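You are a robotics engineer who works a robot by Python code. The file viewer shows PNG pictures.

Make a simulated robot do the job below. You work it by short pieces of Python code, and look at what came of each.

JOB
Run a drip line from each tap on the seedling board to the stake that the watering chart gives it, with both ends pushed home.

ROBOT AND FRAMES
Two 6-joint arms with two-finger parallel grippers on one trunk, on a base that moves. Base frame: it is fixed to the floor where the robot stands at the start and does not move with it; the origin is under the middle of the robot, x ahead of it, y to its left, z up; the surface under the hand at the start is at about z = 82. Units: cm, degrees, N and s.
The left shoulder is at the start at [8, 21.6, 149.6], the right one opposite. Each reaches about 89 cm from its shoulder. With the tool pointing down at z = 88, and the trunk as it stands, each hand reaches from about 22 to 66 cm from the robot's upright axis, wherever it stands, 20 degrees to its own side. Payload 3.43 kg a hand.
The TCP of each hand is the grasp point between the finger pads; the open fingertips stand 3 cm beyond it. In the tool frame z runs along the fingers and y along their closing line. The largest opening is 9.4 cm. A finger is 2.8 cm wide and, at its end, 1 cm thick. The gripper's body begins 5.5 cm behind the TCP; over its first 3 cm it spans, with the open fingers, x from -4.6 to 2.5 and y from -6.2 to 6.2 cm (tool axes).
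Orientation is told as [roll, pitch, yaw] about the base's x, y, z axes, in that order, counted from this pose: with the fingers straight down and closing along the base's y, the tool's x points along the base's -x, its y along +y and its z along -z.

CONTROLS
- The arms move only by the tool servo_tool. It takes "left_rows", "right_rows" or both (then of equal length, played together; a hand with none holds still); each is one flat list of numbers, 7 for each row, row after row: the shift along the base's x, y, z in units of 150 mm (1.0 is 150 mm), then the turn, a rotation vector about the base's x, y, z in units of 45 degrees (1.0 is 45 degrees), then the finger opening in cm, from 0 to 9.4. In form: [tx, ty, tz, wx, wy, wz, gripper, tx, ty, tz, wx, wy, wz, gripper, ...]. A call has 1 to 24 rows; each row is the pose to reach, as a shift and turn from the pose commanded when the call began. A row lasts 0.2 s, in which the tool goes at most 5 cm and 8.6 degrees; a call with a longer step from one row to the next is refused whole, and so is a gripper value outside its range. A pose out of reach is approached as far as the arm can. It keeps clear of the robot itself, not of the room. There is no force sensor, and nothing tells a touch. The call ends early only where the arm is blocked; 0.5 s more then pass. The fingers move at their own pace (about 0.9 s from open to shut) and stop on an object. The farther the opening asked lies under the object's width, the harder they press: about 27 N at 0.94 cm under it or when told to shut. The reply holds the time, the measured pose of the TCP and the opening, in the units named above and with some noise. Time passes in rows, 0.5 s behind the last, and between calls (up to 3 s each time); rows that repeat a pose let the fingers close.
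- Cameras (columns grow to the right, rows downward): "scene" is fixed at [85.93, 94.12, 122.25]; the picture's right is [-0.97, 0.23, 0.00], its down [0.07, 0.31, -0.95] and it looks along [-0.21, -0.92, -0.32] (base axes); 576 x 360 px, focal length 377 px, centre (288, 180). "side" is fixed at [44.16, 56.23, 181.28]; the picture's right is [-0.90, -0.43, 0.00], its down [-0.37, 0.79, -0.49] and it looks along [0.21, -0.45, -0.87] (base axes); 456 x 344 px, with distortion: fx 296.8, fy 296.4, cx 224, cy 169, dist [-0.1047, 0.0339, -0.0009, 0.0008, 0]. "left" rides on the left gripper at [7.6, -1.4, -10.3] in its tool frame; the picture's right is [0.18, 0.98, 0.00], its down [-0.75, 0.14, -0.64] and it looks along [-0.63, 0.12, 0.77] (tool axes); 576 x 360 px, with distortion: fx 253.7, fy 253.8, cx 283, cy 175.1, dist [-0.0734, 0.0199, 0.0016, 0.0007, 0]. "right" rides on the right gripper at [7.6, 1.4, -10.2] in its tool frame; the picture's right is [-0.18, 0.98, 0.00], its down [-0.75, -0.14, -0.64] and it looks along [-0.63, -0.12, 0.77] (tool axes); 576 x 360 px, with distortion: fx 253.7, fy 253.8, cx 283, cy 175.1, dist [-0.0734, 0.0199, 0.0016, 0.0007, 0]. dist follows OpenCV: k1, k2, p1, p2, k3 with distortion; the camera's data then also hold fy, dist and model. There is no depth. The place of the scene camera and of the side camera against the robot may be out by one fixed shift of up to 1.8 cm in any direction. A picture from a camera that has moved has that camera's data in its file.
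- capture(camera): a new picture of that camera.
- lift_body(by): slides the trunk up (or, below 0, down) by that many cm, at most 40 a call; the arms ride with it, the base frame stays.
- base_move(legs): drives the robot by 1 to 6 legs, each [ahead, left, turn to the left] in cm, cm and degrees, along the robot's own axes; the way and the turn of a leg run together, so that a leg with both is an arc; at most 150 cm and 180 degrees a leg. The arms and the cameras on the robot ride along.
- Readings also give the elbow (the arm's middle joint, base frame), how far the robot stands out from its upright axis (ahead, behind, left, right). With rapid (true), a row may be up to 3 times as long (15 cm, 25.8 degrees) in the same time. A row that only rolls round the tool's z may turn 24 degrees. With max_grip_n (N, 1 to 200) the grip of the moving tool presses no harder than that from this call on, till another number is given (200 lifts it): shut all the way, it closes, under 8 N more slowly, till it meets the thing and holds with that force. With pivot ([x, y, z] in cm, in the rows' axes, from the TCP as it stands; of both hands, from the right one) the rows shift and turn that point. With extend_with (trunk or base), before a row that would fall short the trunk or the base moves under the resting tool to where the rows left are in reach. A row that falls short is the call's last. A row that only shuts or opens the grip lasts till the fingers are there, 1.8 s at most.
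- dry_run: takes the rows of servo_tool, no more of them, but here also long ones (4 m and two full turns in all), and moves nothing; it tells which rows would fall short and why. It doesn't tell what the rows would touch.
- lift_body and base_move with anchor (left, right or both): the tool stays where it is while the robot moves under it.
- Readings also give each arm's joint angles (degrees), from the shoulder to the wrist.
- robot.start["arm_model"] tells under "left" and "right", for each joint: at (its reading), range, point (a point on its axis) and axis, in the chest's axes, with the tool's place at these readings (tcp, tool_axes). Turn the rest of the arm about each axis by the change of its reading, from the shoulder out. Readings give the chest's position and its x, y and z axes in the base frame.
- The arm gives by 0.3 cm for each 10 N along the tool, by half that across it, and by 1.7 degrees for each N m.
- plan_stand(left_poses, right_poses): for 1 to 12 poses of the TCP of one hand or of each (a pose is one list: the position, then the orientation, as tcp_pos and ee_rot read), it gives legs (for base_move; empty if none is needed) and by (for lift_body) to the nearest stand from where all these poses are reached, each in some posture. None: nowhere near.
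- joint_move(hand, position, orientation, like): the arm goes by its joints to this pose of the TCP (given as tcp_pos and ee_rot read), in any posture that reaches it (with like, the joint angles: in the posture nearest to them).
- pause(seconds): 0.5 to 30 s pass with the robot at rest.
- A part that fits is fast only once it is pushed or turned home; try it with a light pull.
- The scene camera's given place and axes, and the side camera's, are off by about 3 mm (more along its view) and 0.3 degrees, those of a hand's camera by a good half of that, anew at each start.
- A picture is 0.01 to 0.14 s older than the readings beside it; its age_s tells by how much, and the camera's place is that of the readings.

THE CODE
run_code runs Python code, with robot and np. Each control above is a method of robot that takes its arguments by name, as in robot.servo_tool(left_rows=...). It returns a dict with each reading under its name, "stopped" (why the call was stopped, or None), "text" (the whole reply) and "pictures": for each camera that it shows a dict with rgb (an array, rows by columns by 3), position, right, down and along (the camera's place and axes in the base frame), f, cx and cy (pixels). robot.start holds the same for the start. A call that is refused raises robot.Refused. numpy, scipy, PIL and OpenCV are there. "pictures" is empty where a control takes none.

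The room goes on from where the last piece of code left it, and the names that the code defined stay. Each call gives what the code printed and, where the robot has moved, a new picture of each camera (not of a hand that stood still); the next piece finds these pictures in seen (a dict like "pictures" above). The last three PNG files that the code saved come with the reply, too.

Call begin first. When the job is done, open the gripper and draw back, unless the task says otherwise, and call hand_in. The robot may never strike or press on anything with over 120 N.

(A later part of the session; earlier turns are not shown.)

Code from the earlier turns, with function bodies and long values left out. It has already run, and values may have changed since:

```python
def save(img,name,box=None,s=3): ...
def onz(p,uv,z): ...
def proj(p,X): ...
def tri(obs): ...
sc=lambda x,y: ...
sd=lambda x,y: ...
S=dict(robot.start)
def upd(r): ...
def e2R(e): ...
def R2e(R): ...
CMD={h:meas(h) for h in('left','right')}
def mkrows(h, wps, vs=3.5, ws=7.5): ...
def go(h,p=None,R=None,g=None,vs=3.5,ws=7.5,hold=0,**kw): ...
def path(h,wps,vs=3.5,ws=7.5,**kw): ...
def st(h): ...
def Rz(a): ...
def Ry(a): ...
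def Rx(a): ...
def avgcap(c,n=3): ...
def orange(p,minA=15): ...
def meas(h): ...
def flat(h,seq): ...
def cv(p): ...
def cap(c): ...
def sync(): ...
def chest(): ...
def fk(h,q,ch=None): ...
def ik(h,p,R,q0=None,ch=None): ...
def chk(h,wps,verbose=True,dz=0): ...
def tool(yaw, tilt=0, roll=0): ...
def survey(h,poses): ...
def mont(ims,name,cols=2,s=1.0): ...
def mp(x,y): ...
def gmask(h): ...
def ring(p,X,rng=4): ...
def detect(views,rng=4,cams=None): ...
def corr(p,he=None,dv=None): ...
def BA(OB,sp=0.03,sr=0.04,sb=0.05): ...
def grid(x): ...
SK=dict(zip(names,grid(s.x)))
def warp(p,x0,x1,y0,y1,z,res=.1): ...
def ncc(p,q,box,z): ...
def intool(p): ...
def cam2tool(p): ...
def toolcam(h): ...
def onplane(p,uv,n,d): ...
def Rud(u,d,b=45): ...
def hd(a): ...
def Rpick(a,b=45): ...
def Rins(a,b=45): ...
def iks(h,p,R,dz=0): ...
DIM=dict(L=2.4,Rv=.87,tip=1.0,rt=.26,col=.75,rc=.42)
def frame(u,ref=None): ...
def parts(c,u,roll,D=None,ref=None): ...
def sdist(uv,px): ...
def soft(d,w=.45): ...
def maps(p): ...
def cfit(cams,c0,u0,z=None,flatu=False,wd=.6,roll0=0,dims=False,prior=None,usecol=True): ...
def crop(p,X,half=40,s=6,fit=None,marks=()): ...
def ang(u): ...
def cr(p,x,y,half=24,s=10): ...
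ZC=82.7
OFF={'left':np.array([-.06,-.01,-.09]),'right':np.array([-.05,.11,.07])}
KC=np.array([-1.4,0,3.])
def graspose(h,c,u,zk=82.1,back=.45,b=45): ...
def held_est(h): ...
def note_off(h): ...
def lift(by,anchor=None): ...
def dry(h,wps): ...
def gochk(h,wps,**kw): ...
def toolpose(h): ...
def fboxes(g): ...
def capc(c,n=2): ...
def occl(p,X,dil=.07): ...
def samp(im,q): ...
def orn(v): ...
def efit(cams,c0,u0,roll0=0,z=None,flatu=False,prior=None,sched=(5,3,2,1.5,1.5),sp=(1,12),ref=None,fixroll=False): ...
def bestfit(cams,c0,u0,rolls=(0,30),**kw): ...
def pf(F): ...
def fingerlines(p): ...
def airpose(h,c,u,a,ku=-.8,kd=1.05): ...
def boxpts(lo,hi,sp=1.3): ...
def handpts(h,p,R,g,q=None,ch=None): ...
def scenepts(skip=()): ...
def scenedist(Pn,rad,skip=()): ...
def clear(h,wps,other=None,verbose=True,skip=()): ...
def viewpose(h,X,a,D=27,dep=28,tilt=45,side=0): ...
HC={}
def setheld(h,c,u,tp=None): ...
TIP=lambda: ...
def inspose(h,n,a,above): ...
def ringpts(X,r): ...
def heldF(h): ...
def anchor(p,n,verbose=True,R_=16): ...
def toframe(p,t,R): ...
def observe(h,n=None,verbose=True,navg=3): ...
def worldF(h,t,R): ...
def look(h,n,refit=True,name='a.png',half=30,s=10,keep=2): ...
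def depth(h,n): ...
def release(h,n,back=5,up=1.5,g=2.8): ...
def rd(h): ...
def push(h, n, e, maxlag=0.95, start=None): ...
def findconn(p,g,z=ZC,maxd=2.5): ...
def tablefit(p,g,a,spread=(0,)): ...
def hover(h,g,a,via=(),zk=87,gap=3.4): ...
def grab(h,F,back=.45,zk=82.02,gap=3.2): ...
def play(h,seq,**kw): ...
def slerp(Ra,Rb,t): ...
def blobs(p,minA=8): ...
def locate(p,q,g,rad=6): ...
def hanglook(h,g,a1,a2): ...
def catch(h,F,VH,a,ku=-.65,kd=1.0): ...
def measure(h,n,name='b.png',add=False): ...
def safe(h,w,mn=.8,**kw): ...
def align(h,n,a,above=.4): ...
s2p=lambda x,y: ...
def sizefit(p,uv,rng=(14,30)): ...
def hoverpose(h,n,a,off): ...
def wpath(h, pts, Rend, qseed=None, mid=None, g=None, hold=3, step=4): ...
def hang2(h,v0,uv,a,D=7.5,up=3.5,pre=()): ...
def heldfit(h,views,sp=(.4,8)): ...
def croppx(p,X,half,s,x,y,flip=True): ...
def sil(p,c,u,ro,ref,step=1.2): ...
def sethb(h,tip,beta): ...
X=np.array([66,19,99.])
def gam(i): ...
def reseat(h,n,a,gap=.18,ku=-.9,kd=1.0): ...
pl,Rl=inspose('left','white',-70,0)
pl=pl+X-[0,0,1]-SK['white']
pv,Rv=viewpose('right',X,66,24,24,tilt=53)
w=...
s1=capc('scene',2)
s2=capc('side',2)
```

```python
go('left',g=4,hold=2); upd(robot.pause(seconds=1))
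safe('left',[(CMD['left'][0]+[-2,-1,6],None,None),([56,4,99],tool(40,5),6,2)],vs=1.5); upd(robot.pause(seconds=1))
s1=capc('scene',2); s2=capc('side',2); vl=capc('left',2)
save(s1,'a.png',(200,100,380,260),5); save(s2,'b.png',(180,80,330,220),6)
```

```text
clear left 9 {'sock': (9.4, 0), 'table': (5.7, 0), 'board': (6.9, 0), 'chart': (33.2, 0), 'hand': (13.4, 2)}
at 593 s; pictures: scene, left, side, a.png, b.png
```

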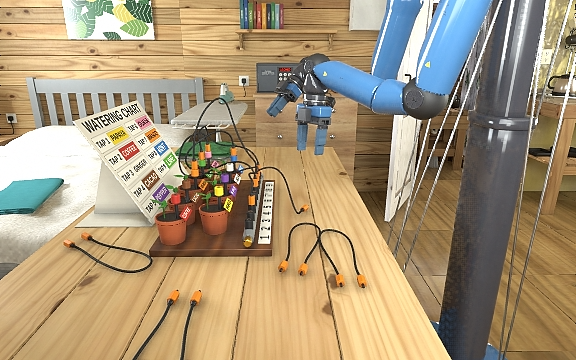

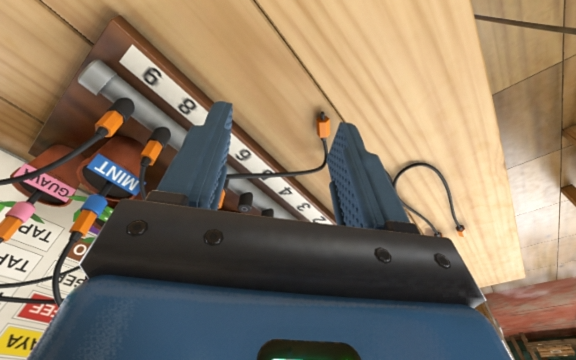

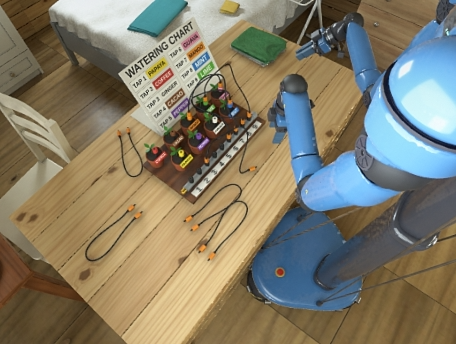

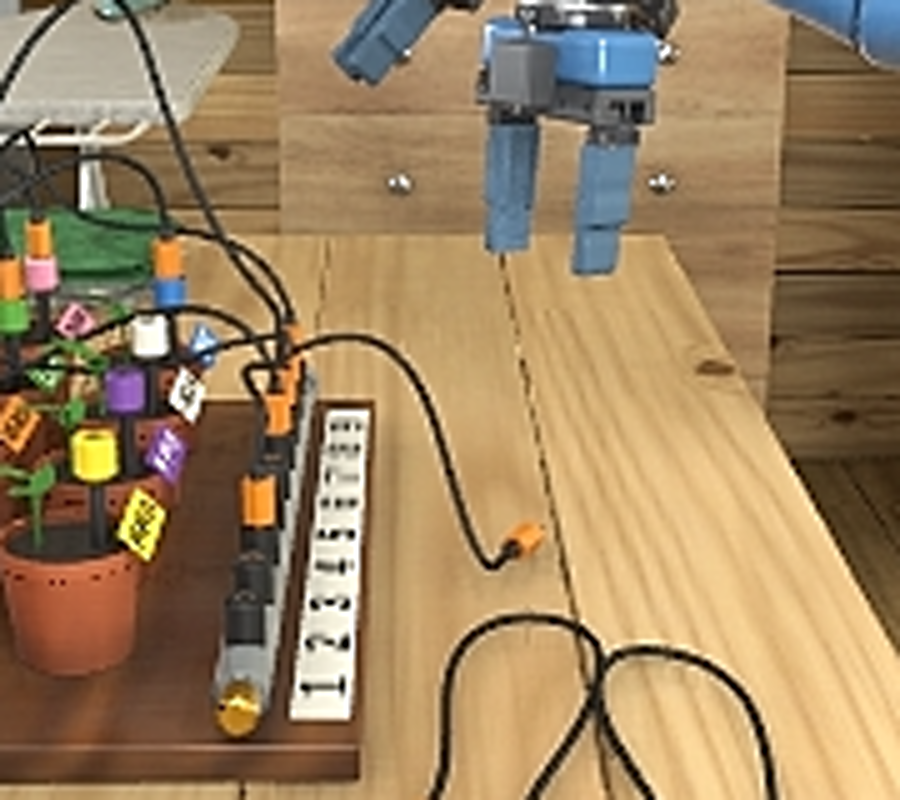

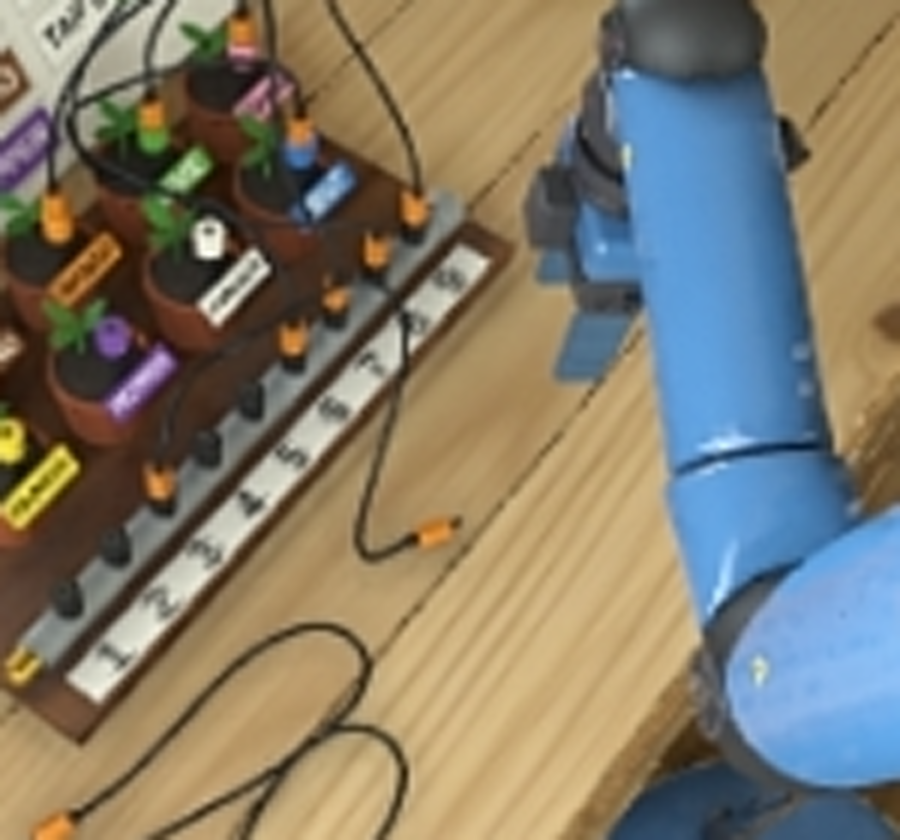

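```python
g=onz(vl,(324,128),ZC); t_=onz(vl,(322,114),ZC); print(g,ang(t_-g))
F=bestfit([vl,s1,s2],g,t_-g); pf(F)
p,R=graspose('left',F['c'],F['u'],82); print(iks('left',p,R))
mont([crop(v,F['c'],hf,s_,F) for v,hf,s_ in((vl,30,7),(s1,15,14),(s2,15,14))],'a.png',3)
```

```text
[58.27 14.   82.7 ] -116.18923733546487
c [58.3  13.77 82.6 ] u [-0.51 -0.86 -0.03] az -120.8 roll 51 rms 0.4 n [62, 14, 17] sd [0.02 0.03 0.05 1.79 0.63 4.15]
[([-8.0, 14.0, 0.0, 54.0, 41.0, -89.0, 59.0], 26)]
at 593 s; pictures: a.png
```

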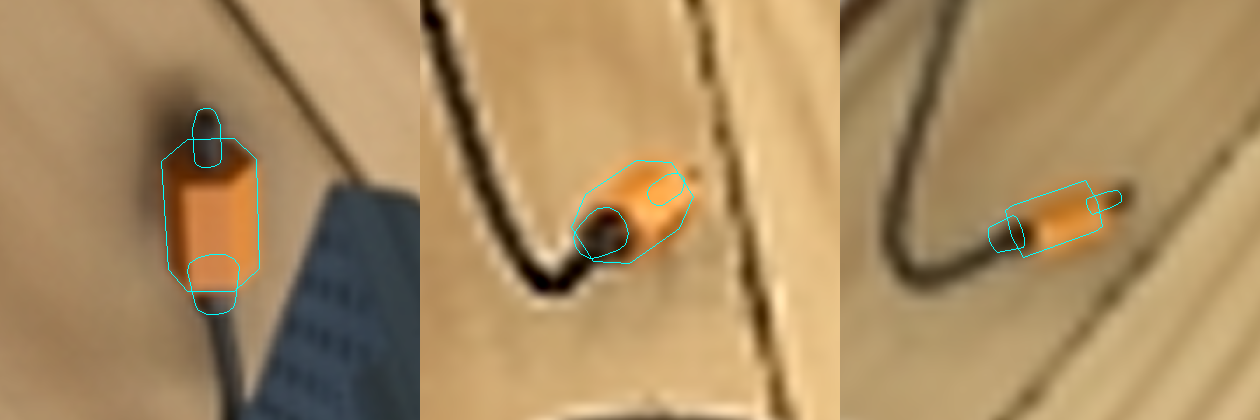

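```python
p,R=graspose('left',F['c'],F['u'],92)
F=hover('left',F['c'],ang(F['u']),[([57,10,100],tool(50,-10),3.4),(p,R,None)],zk=86)
```

```text
clear left 16 {'sock': (3.7, 12), 'table': (4.2, 12), 'board': (5.2, 12), 'chart': (26.2, 12), 'hand': (16.0, 0)}
c [58.21 13.8  82.7 ] u [-0.51 -0.86  0.  ] az -120.6 roll 56 rms 0.26 n [105] sd [ 0.01  0.01  1.   12.    0.32  6.16]
at 595 s; pictures: scene, left, side, a.png
```

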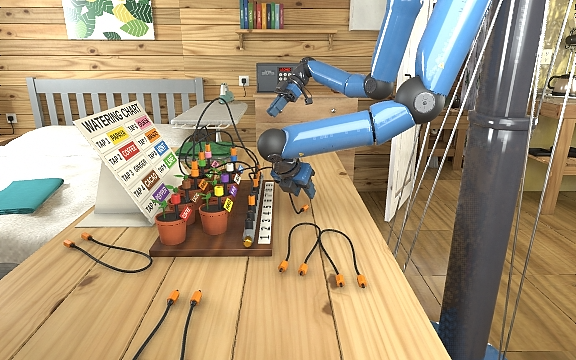

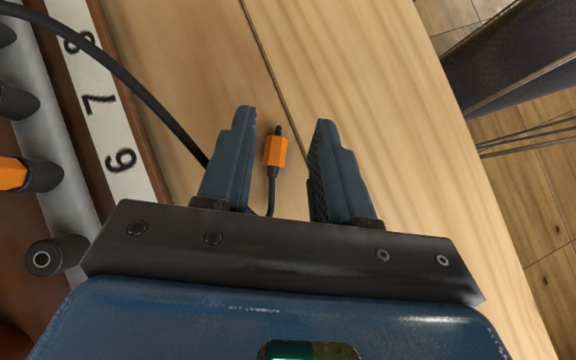

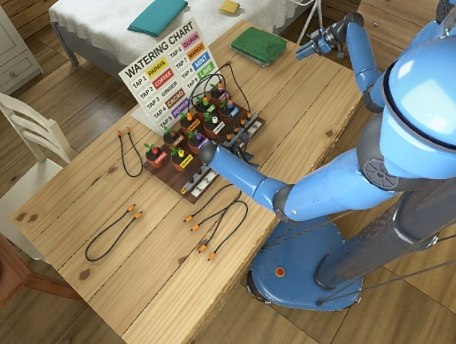

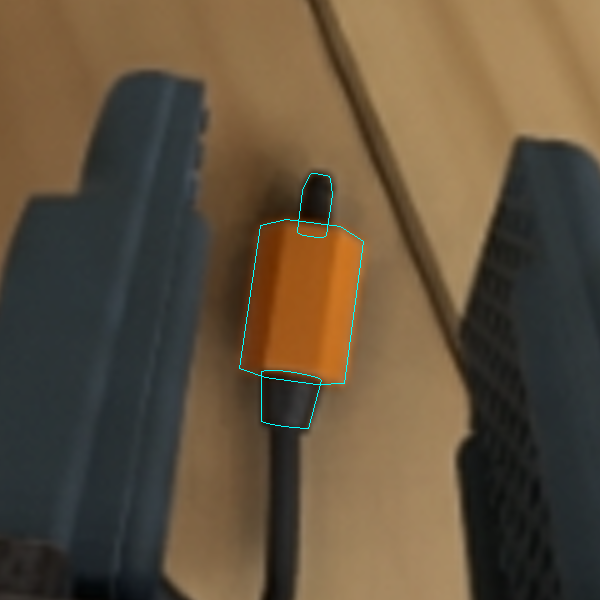

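```python
p,R=graspose('left',F['c'],F['u'],81.95,.45); cl=clear('left',[(p,R,3.2)]); assert cl['sock'][0]>.8 and cl['board'][0]>.8
grab('left',F,back=.45,zk=81.95); assert S['left_finger_gap']>1.1
pl,Rl=inspose('left','white',-70,0); pl=pl+X-[0,0,1]-SK['white']
w=wpath('left',[[59,15,98],pl],Rl,mid=[35,-105,0]); chk('left',w); safe('left',w,vs=2,ws=6)
pv,Rv=viewpose('right',X,66,24,24,tilt=53)
safe('right',[([61,-12,107],Rins(55),None),(pv,Rv,None,3)],vs=2.5)
F=measure('left',None)
```

```text
clear left 2 {'sock': (1.9, 1), 'table': (0.1, 1), 'board': (1.9, 1), 'chart': (24.7, 1), 'hand': (31.1, 0)}
c [58.35 13.87 82.7 ] u [-0.56 -0.83  0.  ] az -123.9 roll -3 rms 0.49 n [119] sd [ 0.01  0.01  1.   12.    0.28  7.83]
gap 1.39 (array([-0.55,  0.  ,  2.79]), array([ 0.71, -0.  ,  0.71]))
chk left n 22 worst margin 10.9 (9, array([ -12.,    3.,    0.,   96.,   35., -104.,    6.])) end q [  2.  -3.   0. 105.  42. -87. -69.] elbow z 112.8 jump 12
clear left 30 {'sock': (5.0, 0), 'table': (5.5, 0), 'board': (7.0, 0), 'chart': (26.7, 0), 'hand': (31.1, 0)}
clear right 21 {'sock': (15.5, 11), 'table': (19.3, 0), 'board': (20.6, 9), 'chart': (33.7, 0), 'hand': (7.2, 17)}
held left c [-0.4   0.03  2.67] beta 59.3 uy -0.1 tip [1.33 0.02 3.7 ] roll 37 rms 0.56 [64, 53] [0.01 0.01 0.02 0.24 0.72 3.84]
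at 612 s; pictures: scene, right, left, side, a.png, b.png
```

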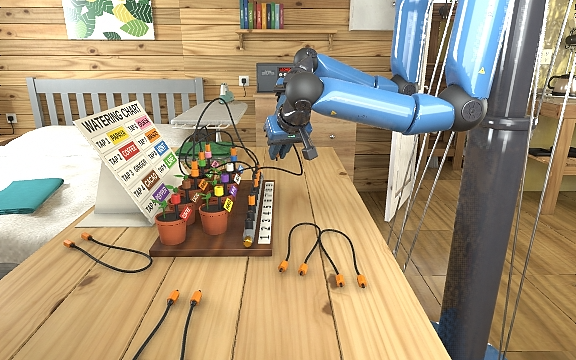

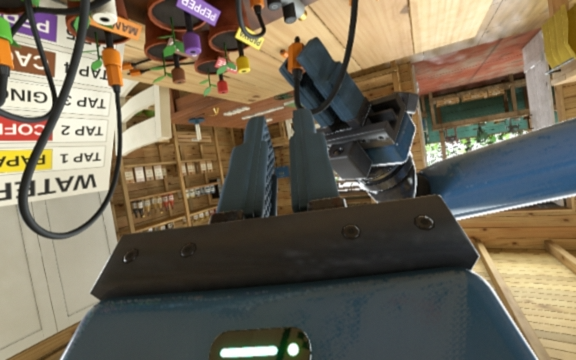

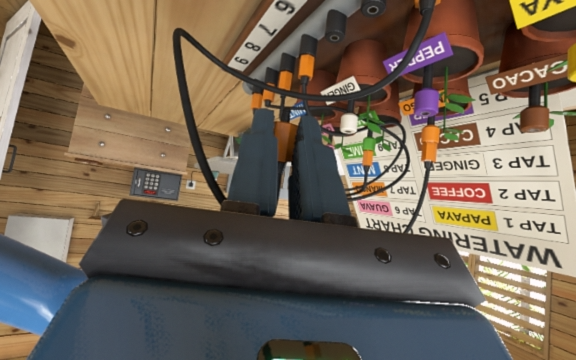

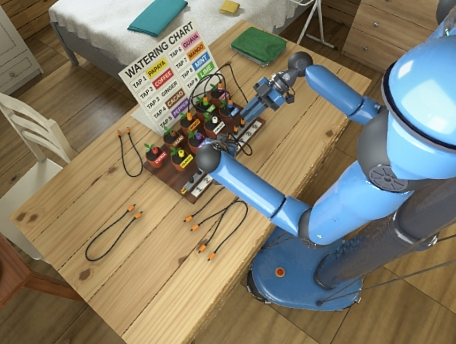

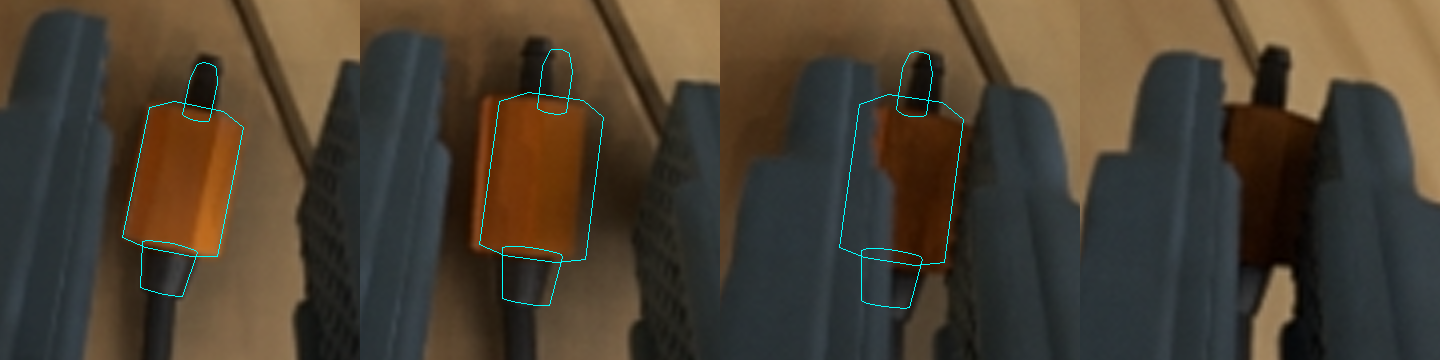

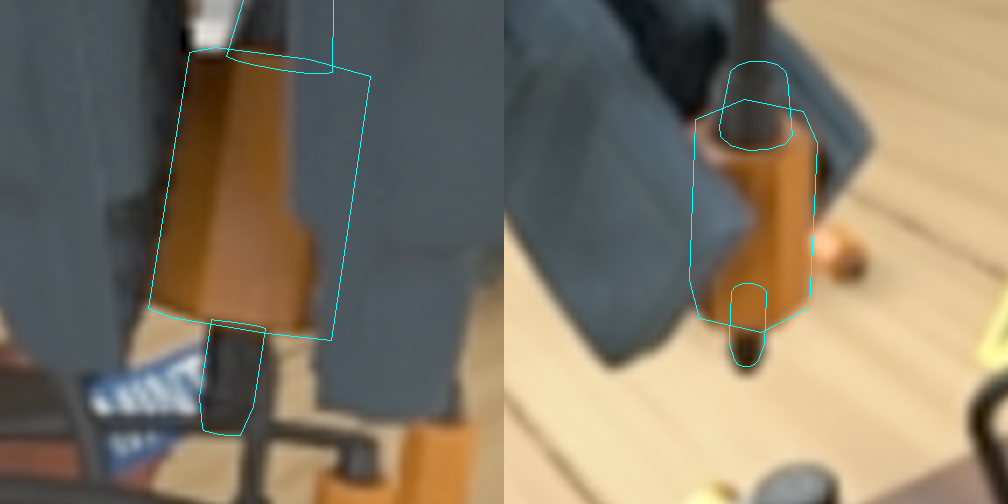

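```python
go('right',g=5,hold=1); vr=capc('right',3); vl=capc('left',3); s1=capc('scene',3); s2=capc('side',3)
t,R=toolpose('left'); Wl=worldF('left',t,R); print(Wl['c'],Wl['u'])
mk=[Wl['c']-s_*Wl['u'] for s_ in(3,4,5)]
mont([gam(crop(vr,Wl['c']+[0,0,3],70,4,Wl,mk))[::-1,::-1],gam(crop(s2,Wl['c']+[0,0,3],35,8,Wl,mk)),gam(crop(s1,Wl['c']+[0,0,3],35,8,Wl,mk))],'a.png',3)
```

```text
[65.96 19.17 99.98] [-0.09  0.23 -0.97]
at 616 s; pictures: scene, right, side, a.png
```

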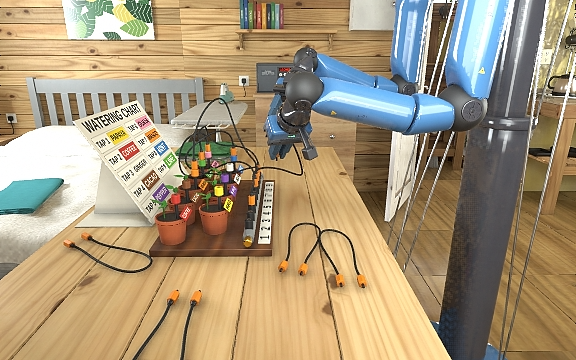

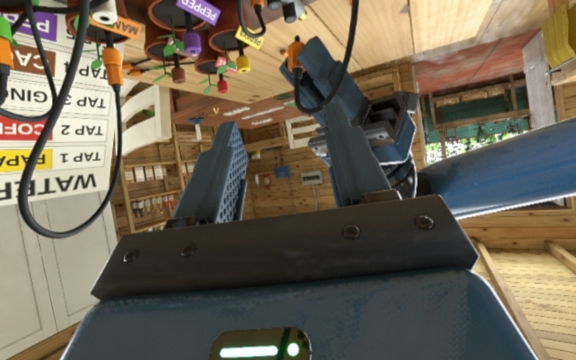

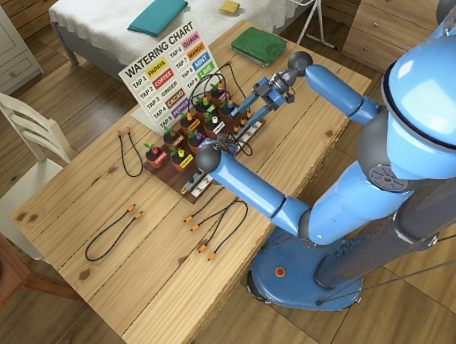

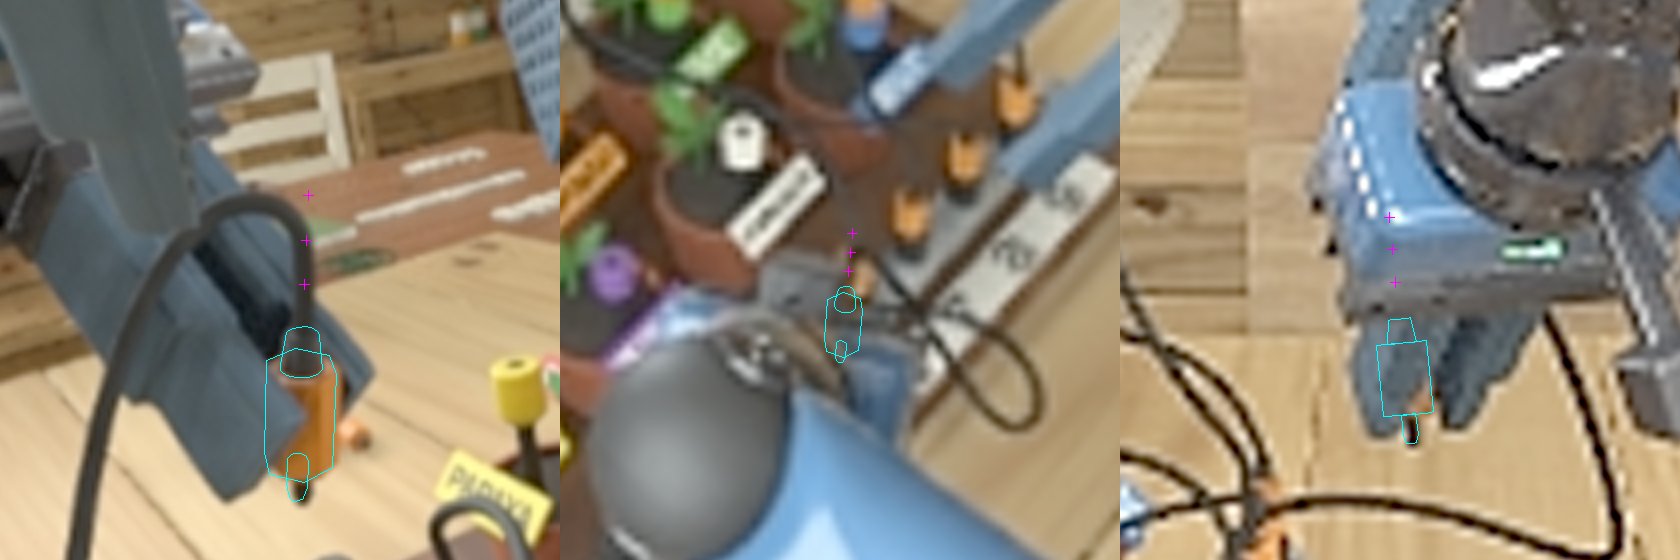

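```python
safe('right',[([62,-18,106],Rins(45),None),([66,-34,104],Rins(30),None,1)],vs=3)
sethb('left',[1.31,.03,3.72],57)
Rp=Rpick(-108,50); cP=np.array([56.5,1,82.8]); pP=cP-Rp@HC['left'][0]-OFF['left']
print((pP+OFF['left']+Rp@KC)[2])
w=wpath('left',[[60,11,99],pP+[0,0,7]],Rp,mid=[30,-103,10],hold=0)+[(pP+[0,0,.3],Rp,None,2)]
chk('left',w); safe('left',w,mn=.15,vs=2,ws=6)
s1=capc('scene',2); s2=capc('side',2)
save(s1,'a.png',(200,100,380,260),5)
```

```text
clear right 20 {'sock': (13.7, 3), 'table': (19.0, 18), 'board': (20.1, 8), 'chart': (33.7, 15), 'hand': (8.2, 0)}
81.8545549570395
chk left n 23 worst margin 13.6 (5, array([ -18.,    5.,    0.,   97.,   31., -101.,    4.])) end q [-29.  10.   0.  62.  42. -70.  86.] elbow z 112.8 jump 13
clear left 31 {'sock': (4.8, 28), 'table': (0.3, 28), 'board': (3.0, 28), 'chart': (28.7, 28), 'hand': (24.3, 22)}
at 628 s; pictures: scene, right, left, side, a.png
```

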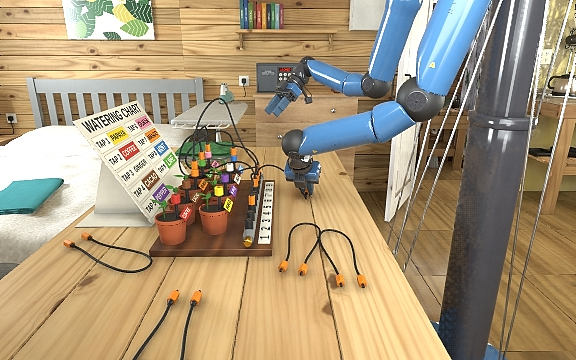

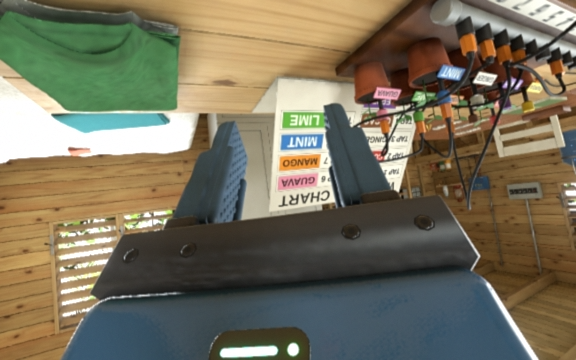

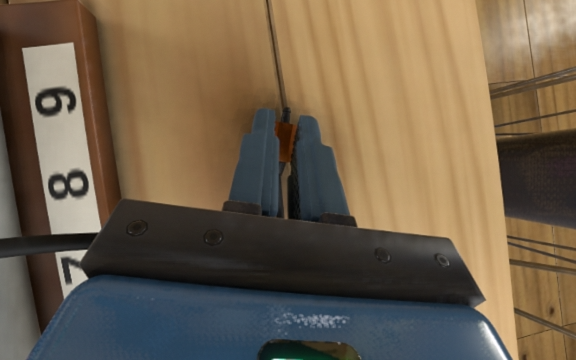

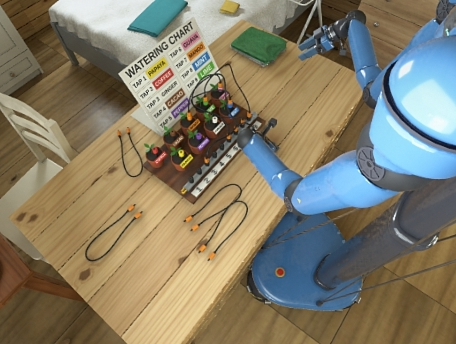

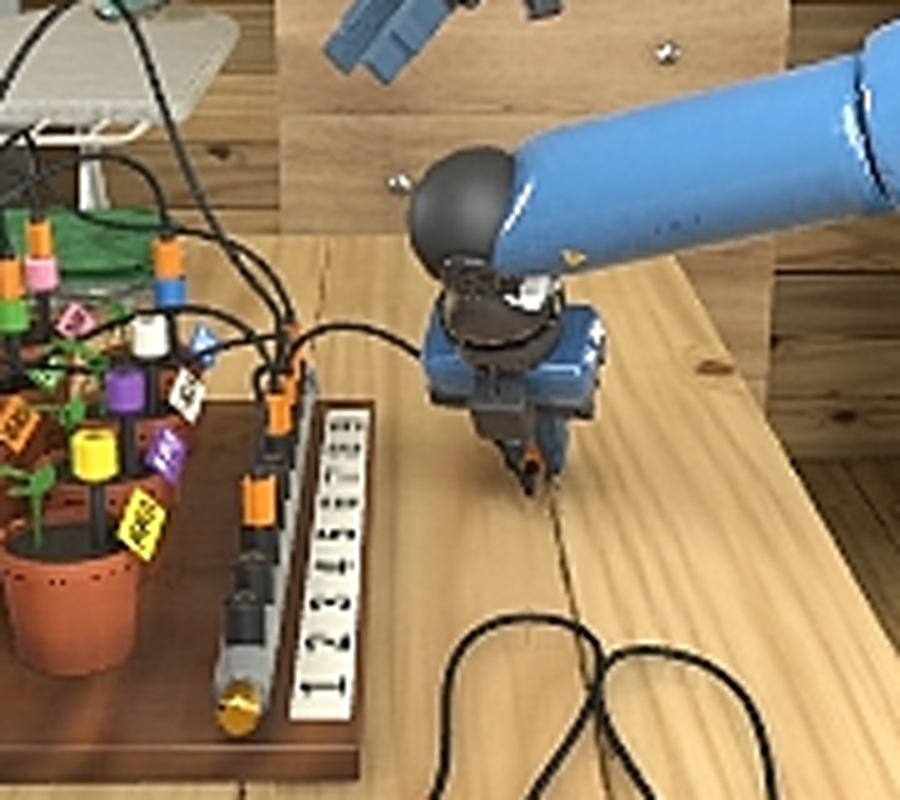

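```python
import inspect
names=['go','path','gochk','safe','clear','wpath','lift','hover','grab','graspose','tablefit','bestfit','measure','align','push','look','inspose','viewpose','release','reseat','catch','hanglook','hang2','Rpick','Rins','sethb','hoverpose']
print(KC,DIM,TIP(),HC)
```

```text
[-1.4  0.   3. ] {'L': 2.22, 'Rv': 0.8, 'tip': 0.9, 'rt': 0.23, 'col': 0.75, 'rc': 0.42} 2.0100000000000002 {'right': (array([-0.58, -0.06,  2.81]), array([0.72, 0.01, 0.69])), 'left': (array([-0.38,  0.03,  2.63]), array([0.84, 0.  , 0.54]))}
at 628 s; pictures: none, as the robot has not moved
```

```python
a=capc('left',1); b=capc('scene',2); c=capc('side',2)
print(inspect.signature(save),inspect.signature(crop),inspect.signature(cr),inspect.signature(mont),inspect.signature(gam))
from PIL import Image
Image.fromarray(np.uint8(a['rgb'])).resize((1152,720),Image.LANCZOS).save('a.png')
Image.fromarray(np.uint8(b['rgb'])).resize((1152,720),Image.LANCZOS).save('b.png')
Image.fromarray(np.uint8(c['rgb'])).resize((912,688),Image.LANCZOS).save('c.png')
```

```text
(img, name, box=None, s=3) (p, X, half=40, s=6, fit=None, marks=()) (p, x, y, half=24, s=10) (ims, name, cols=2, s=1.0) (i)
at 628 s; pictures: a.png, b.png, c.png
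```

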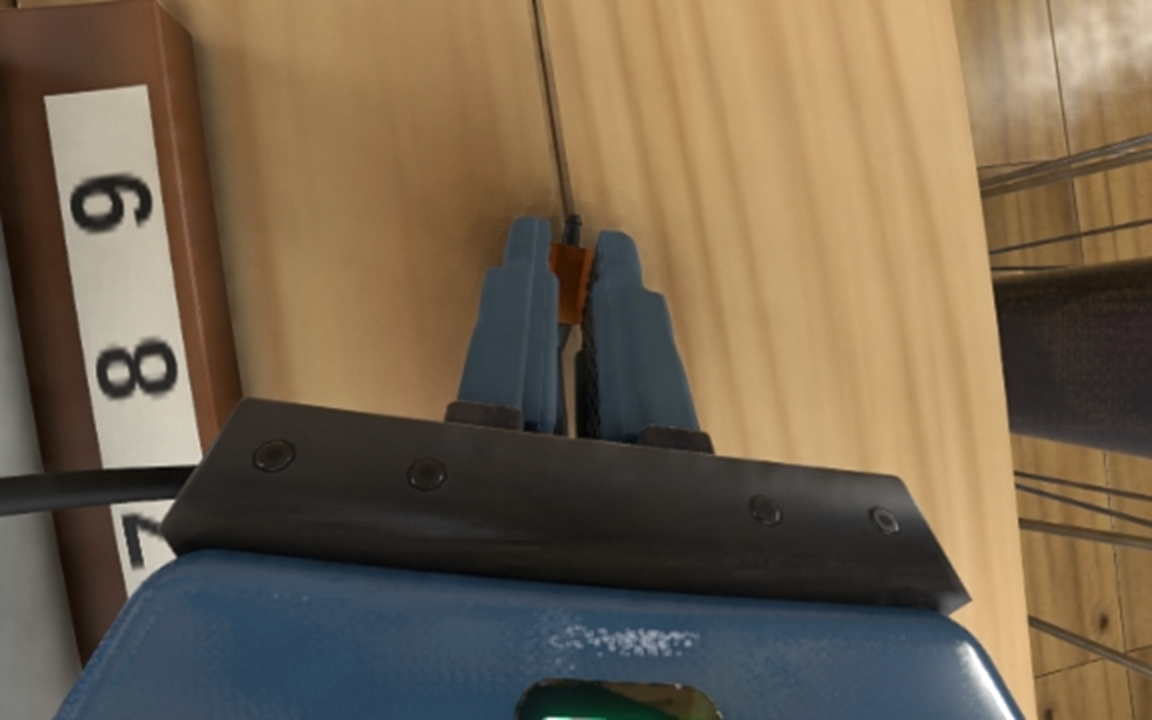

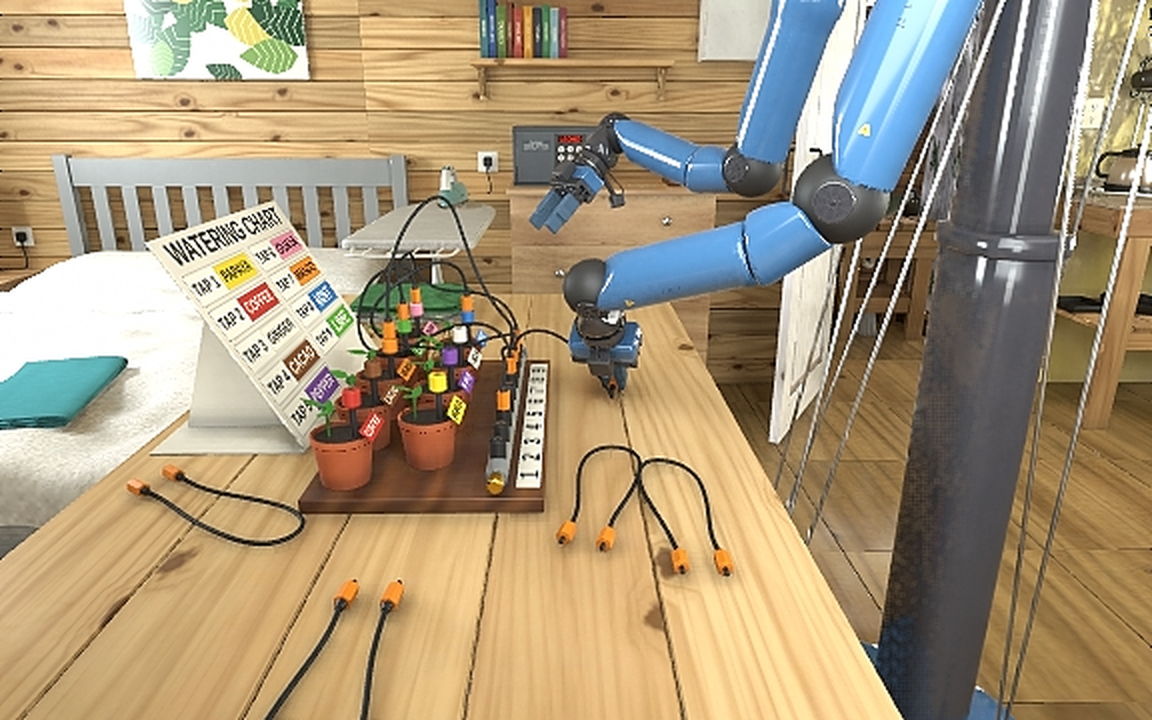

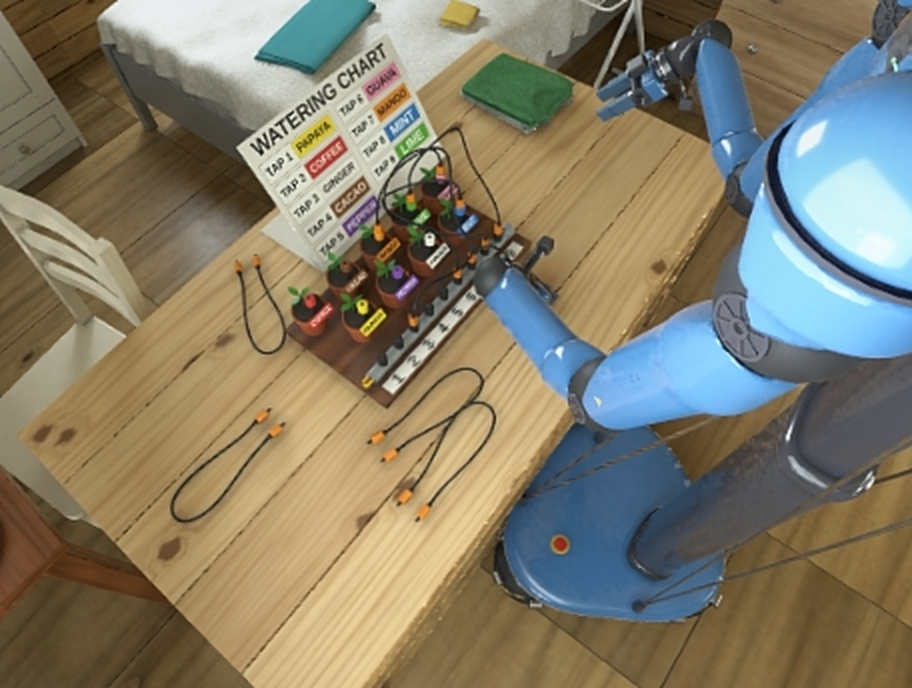

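```python
t,R=toolpose('left'); c0=t+R@HC['left'][0]; u0=R@HC['left'][1]; print(c0,u0)
go('left',g=2.8,hold=2)
a=capc('left',2); s=capc('scene',3)
F=bestfit([a,s],c0,u0,sp=(.5,10)); pf(F)
mont([crop(a,F['c'],45,5,F),crop(a,F['c'],45,5),crop(s,F['c'],45,5)],'a.png',3)
```

```text
[56.5   1.01 83.11] [-0.31 -0.94  0.12]
c [56.83  1.09 82.88] u [-0.35 -0.94  0.07] az -110.4 roll 28 rms 0.53 n [97, 8] sd [0.01 0.02 0.09 1.74 0.59 1.28]
at 629 s; pictures: scene, left, side, a.png
```

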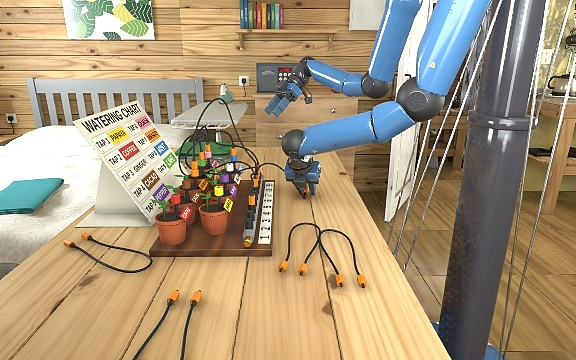

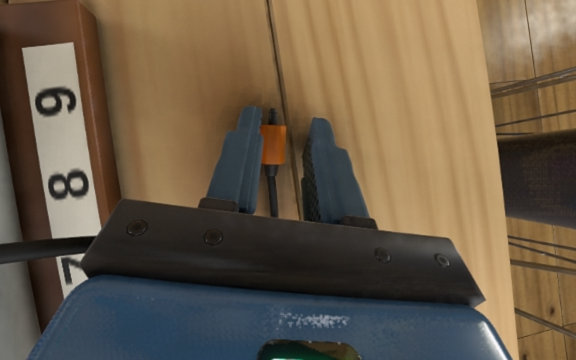

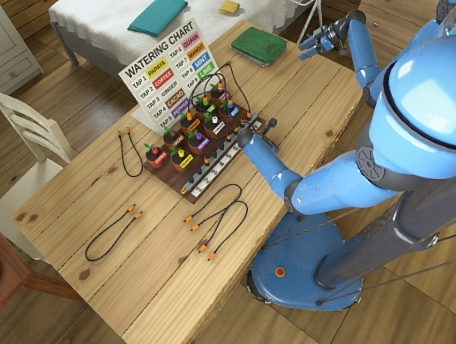

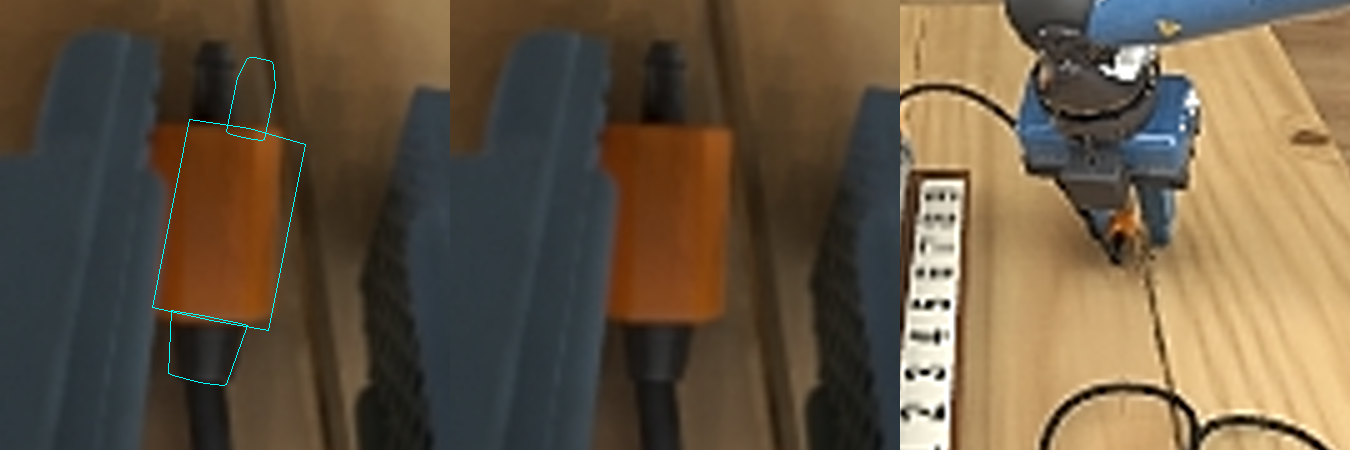

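```python
X=np.array([56.9,1.1,82.9])
for a_ in (60,50,70):
    p,R=viewpose('right',X,a_,27,26,tilt=50)
    w=[([58,-30,103],Rins(50),None),(p,R,1.5,2)]
    print(a_,p,chk('right',w,False)); clear('right',w)
```

```text
60 [52.32 -9.72 94.02] True
clear right 16 {'sock': (16.4, 13), 'table': (9.1, 13), 'board': (13.7, 13), 'chart': (35.1, 0), 'hand': (9.9, 13)}
50 [50.53 -8.76 94.02] True
clear right 16 {'sock': (17.8, 13), 'table': (9.1, 13), 'board': (15.2, 12), 'chart': (35.1, 0), 'hand': (10.0, 13)}
70 [ 54.25 -10.36  94.02] True
clear right 15 {'sock': (14.9, 12), 'table': (9.1, 12), 'board': (12.2, 12), 'chart': (35.1, 0), 'hand': (9.8, 12)}
at 629 s; pictures: none, as the robot has not moved
```

```python
p,R=viewpose('right',X,48,26,24,tilt=50)
safe('right',[([56,-28,103],Rins(45),None),(p,R,4,2)])
pl,Rl=CMD['left']; go('left',pl+.5*hd(-18)*0+[0,0,.3],g=3.8,hold=2)
a=capc('left',2); b=capc('right',3)
F=bestfit([a,b],[56.9,1.1,82.85],hd(-100),sp=(.5,15)); pf(F)
mont([crop(a,F['c'],45,5,F),crop(b,F['c'],25,9,F)[::-1,::-1],crop(b,F['c'],25,9)[::-1,::-1]],'a.png',3)
Image.fromarray(np.uint8(b['rgb'][::-1,::-1])).resize((1152,720),Image.LANCZOS).save('b.png')
```

```text
clear right 17 {'sock': (16.7, 14), 'table': (7.9, 14), 'board': (13.8, 14), 'chart': (35.1, 0), 'hand': (8.7, 14)}
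chk right n 10 worst margin 6.5 (2, array([  56.,   -2.,    0.,  107.,   47., -108.,  -87.])) end q [ 37. -28.   0. 107.  51. -80. -95.] elbow z 112.8 jump 8
right hand would fall short: row 4, 5, 6, 7, 8 (row 4: the arm would meet the robot's body; short by 3.0 cm and 1.0 degrees; no clear posture reaches the last pose from here; it does with the base -7.1 cm ahead and 7.1 to the left; it does with the tool turned by [-16.0, -11.0, -23.0] degrees about the base axes; with extend_with the robot looks for a place from which the rows are in reach)
Traceback (most recent call last):
  File "code123", line 2, in <module>
    safe('right',[([56,-28,103],Rins(45),None),(p,R,4,2)])
    ~~~~^^^^^^^^^^^^^^^^^^^^^^^^^^^^^^^^^^^^^^^^^^^^^^^^^^
  File "code55", line 16, in safe
    gochk(h,w,**kw); note_off(h)
    ~~~~~^^^^^^^^^^
  File "code30", line 5, in gochk
    chk(h,wps); print(r['text']); raise RuntimeError('path not ok')
                                  ^^^^^^^^^^^^^^^^^^^^^^^^^^^^^^^^^
RuntimeError: path not ok
at 629 s; pictures: scene, side
```

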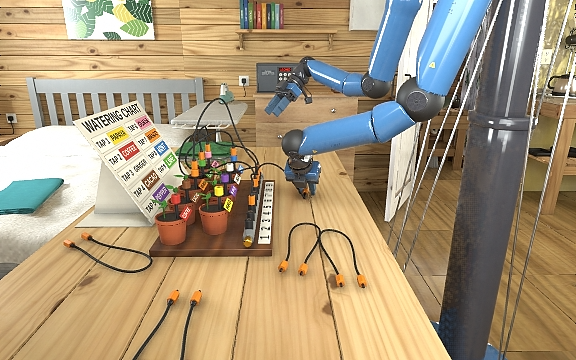

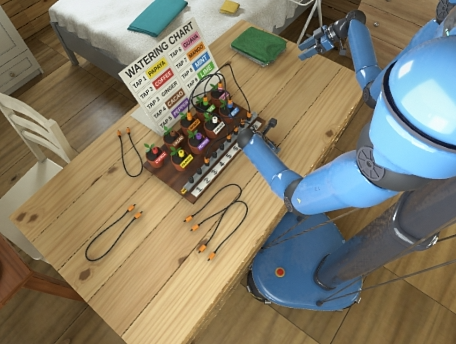

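```python
for a_,tl in ((70,45),(80,45),(90,45),(100,45),(75,35)):
    p,R=viewpose('right',X,a_,26,24,tilt=tl)
    w=[([62,-26,102],Rins(62),None),(p,R,4,2)]
    print(a_,p); chk('right',w); print(dry('right',w)['text'][:150])
```

```text
70 [54.39 -9.97 91.66]
chk right n 10 worst margin 4.5 (2, array([  46.,    8.,    0.,   93.,   46., -110.,  -94.])) end q [  32.  -13.    0.   97.   44.  -94. -102.] elbow z 112.8 jump 8
every row is in reach
80 [ 56.34 -10.25  91.66]
chk right n 9 worst margin 4.5 (2, array([  46.,    8.,    0.,   93.,   46., -110.,  -94.])) end q [  29.   -6.    0.   91.   43.  -99. -107.] elbow z 112.8 jump 8
every row is in reach
90 [ 58.3  -10.18  91.66]
chk right n 9 worst margin 4.5 (2, array([  46.,    8.,    0.,   93.,   46., -110.,  -94.])) end q [  26.    0.    0.   84.   41. -103. -112.] elbow z 113.0 jump 8
every row is in reach
100 [60.23 -9.77 91.66]
chk right n 9 worst margin 4.3 (3, array([  41.,    7.,    0.,   90.,   44., -111., -101.])) end q [  22.    6.    0.   77.   39. -107. -118.] elbow z 113.5 jump 8
every row is in reach
75 [ 55.23 -10.63  89.5 ]
chk right n 10 worst margin 4.5 (2, array([  46.,    8.,    0.,   93.,   46., -110.,  -94.])) end q [  26.  -11.    0.   95.   34.  -92. -102.] elbow z 112.8 jump 8
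every row is in reach
at 629 s; pictures: scene, side
```

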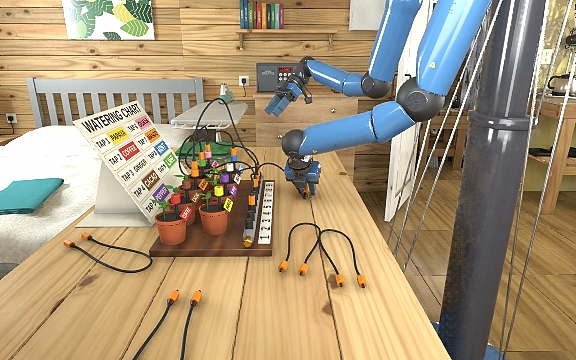

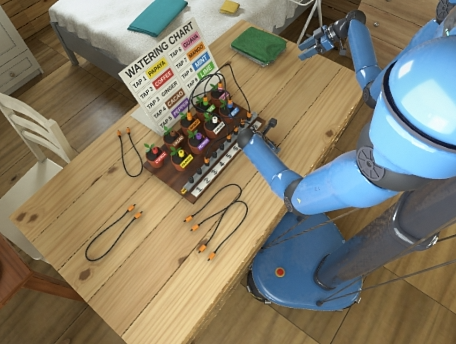

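```python
p,R=viewpose('right',X,72,25,22,tilt=45)
safe('right',[([62,-26,102],Rins(62),None),(p,R,5,2)])
pl,Rl=CMD['left']; go('left',pl+[0,0,.3],g=3.8,hold=2)
a=capc('left',2); b=capc('right',3)
F=bestfit([a,b],[56.9,1.1,82.85],hd(-100),sp=(.5,15)); pf(F)
mont([crop(a,F['c'],45,5,F),crop(b,F['c'],25,9,F)[::-1,::-1],crop(b,F['c'],25,9)[::-1,::-1]],'a.png',3)
Image.fromarray(np.uint8(b['rgb'][::-1,::-1])).resize((1152,720),Image.LANCZOS).save('b.png')
```

```text
clear right 16 {'sock': (12.4, 13), 'table': (5.5, 13), 'board': (8.3, 13), 'chart': (32.9, 6), 'hand': (8.0, 13)}
c [57.13  1.02 82.94] u [-0.23 -0.95  0.2 ] az -103.5 roll 50 rms 0.48 n [45, 9] sd [0.02 0.02 0.04 1.53 0.68 6.79]
at 633 s; pictures: scene, right, left, side, a.png, b.png
```

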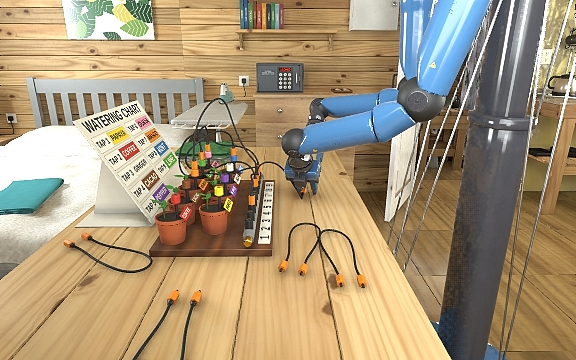

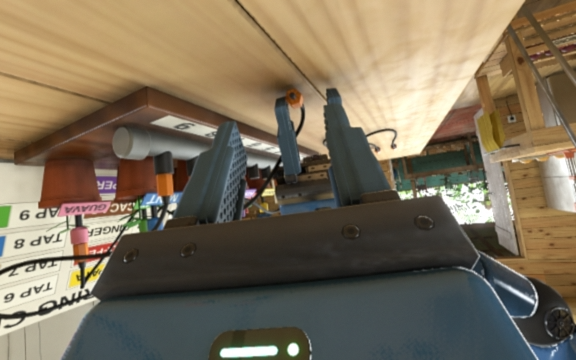

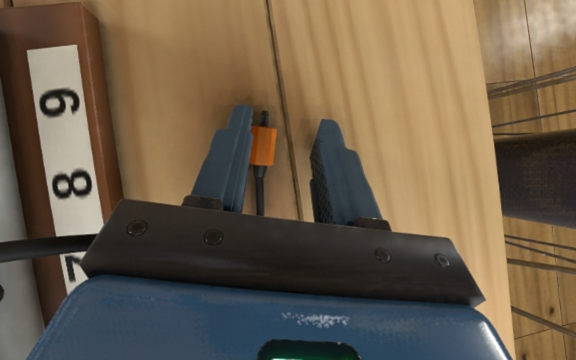

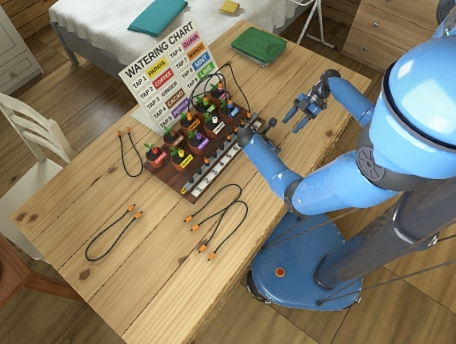

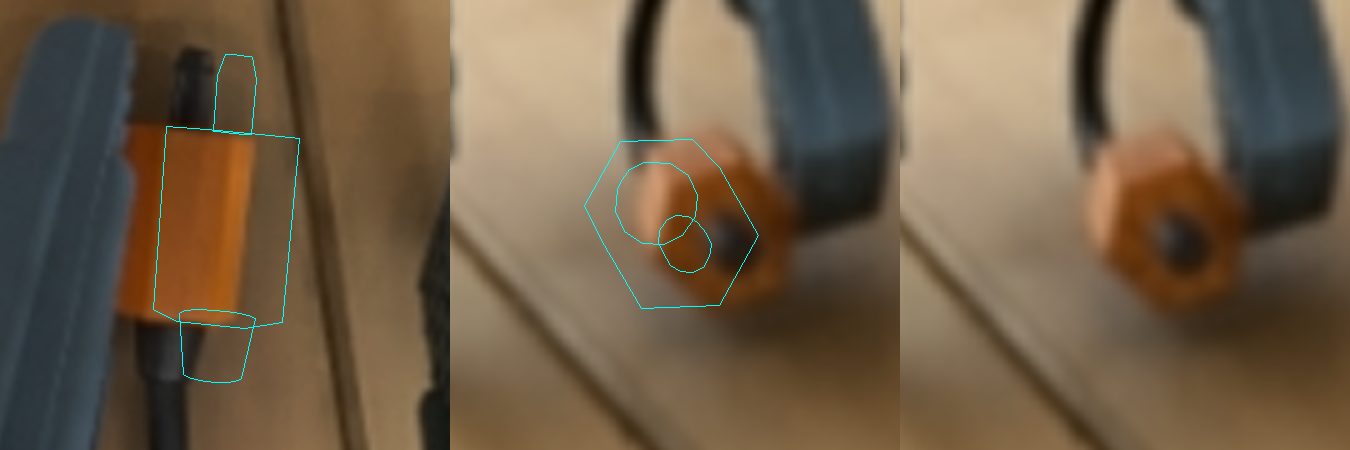

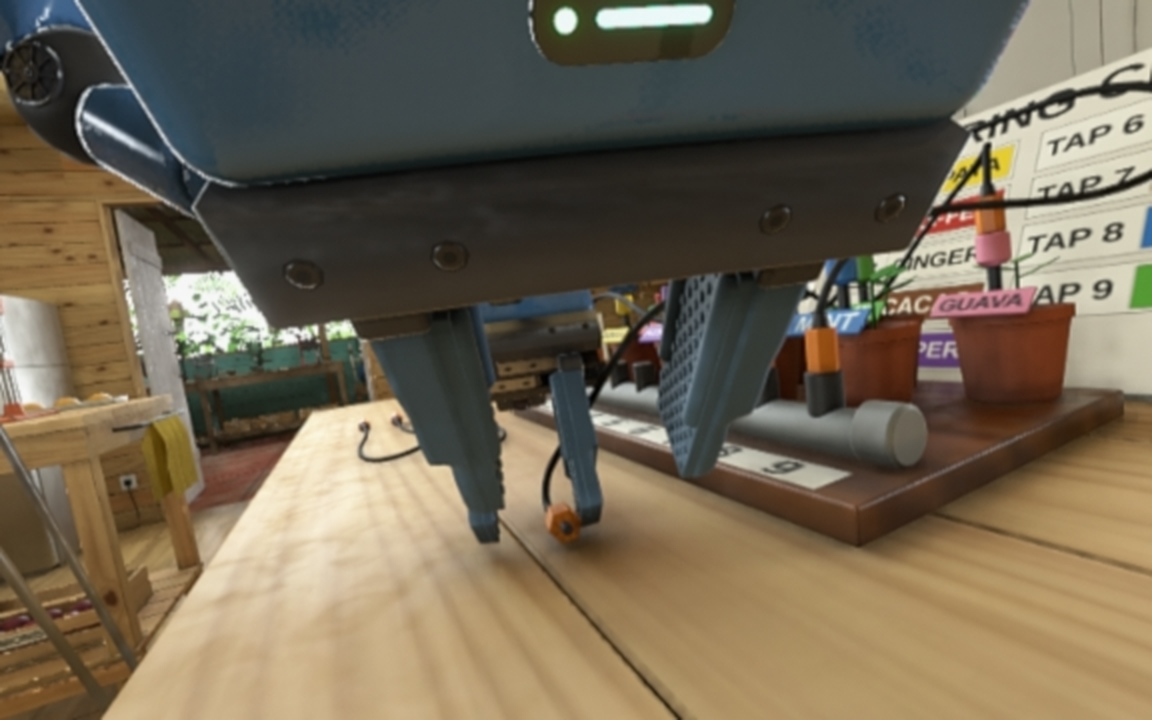

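```python
F=bestfit([a,b],np.array([57.13,1.02,82.94])+.45*hd(-15),[-.23,-.95,.2],sp=(.5,15)); pf(F)
mont([crop(a,F['c'],45,5,F),crop(b,F['c'],25,9,F)[::-1,::-1],crop(b,F['c'],25,9)[::-1,::-1]],'a.png',3)
print(np.degrees(np.arcsin(F['u'][2])))
```

```text
c [57.65  0.88 82.88] u [-0.26 -0.95  0.19] az -105.1 roll 8 rms 0.39 n [116, 48] sd [0.01 0.01 0.02 0.77 0.22 1.88]
11.0295220802788
at 633 s; pictures: a.png
```

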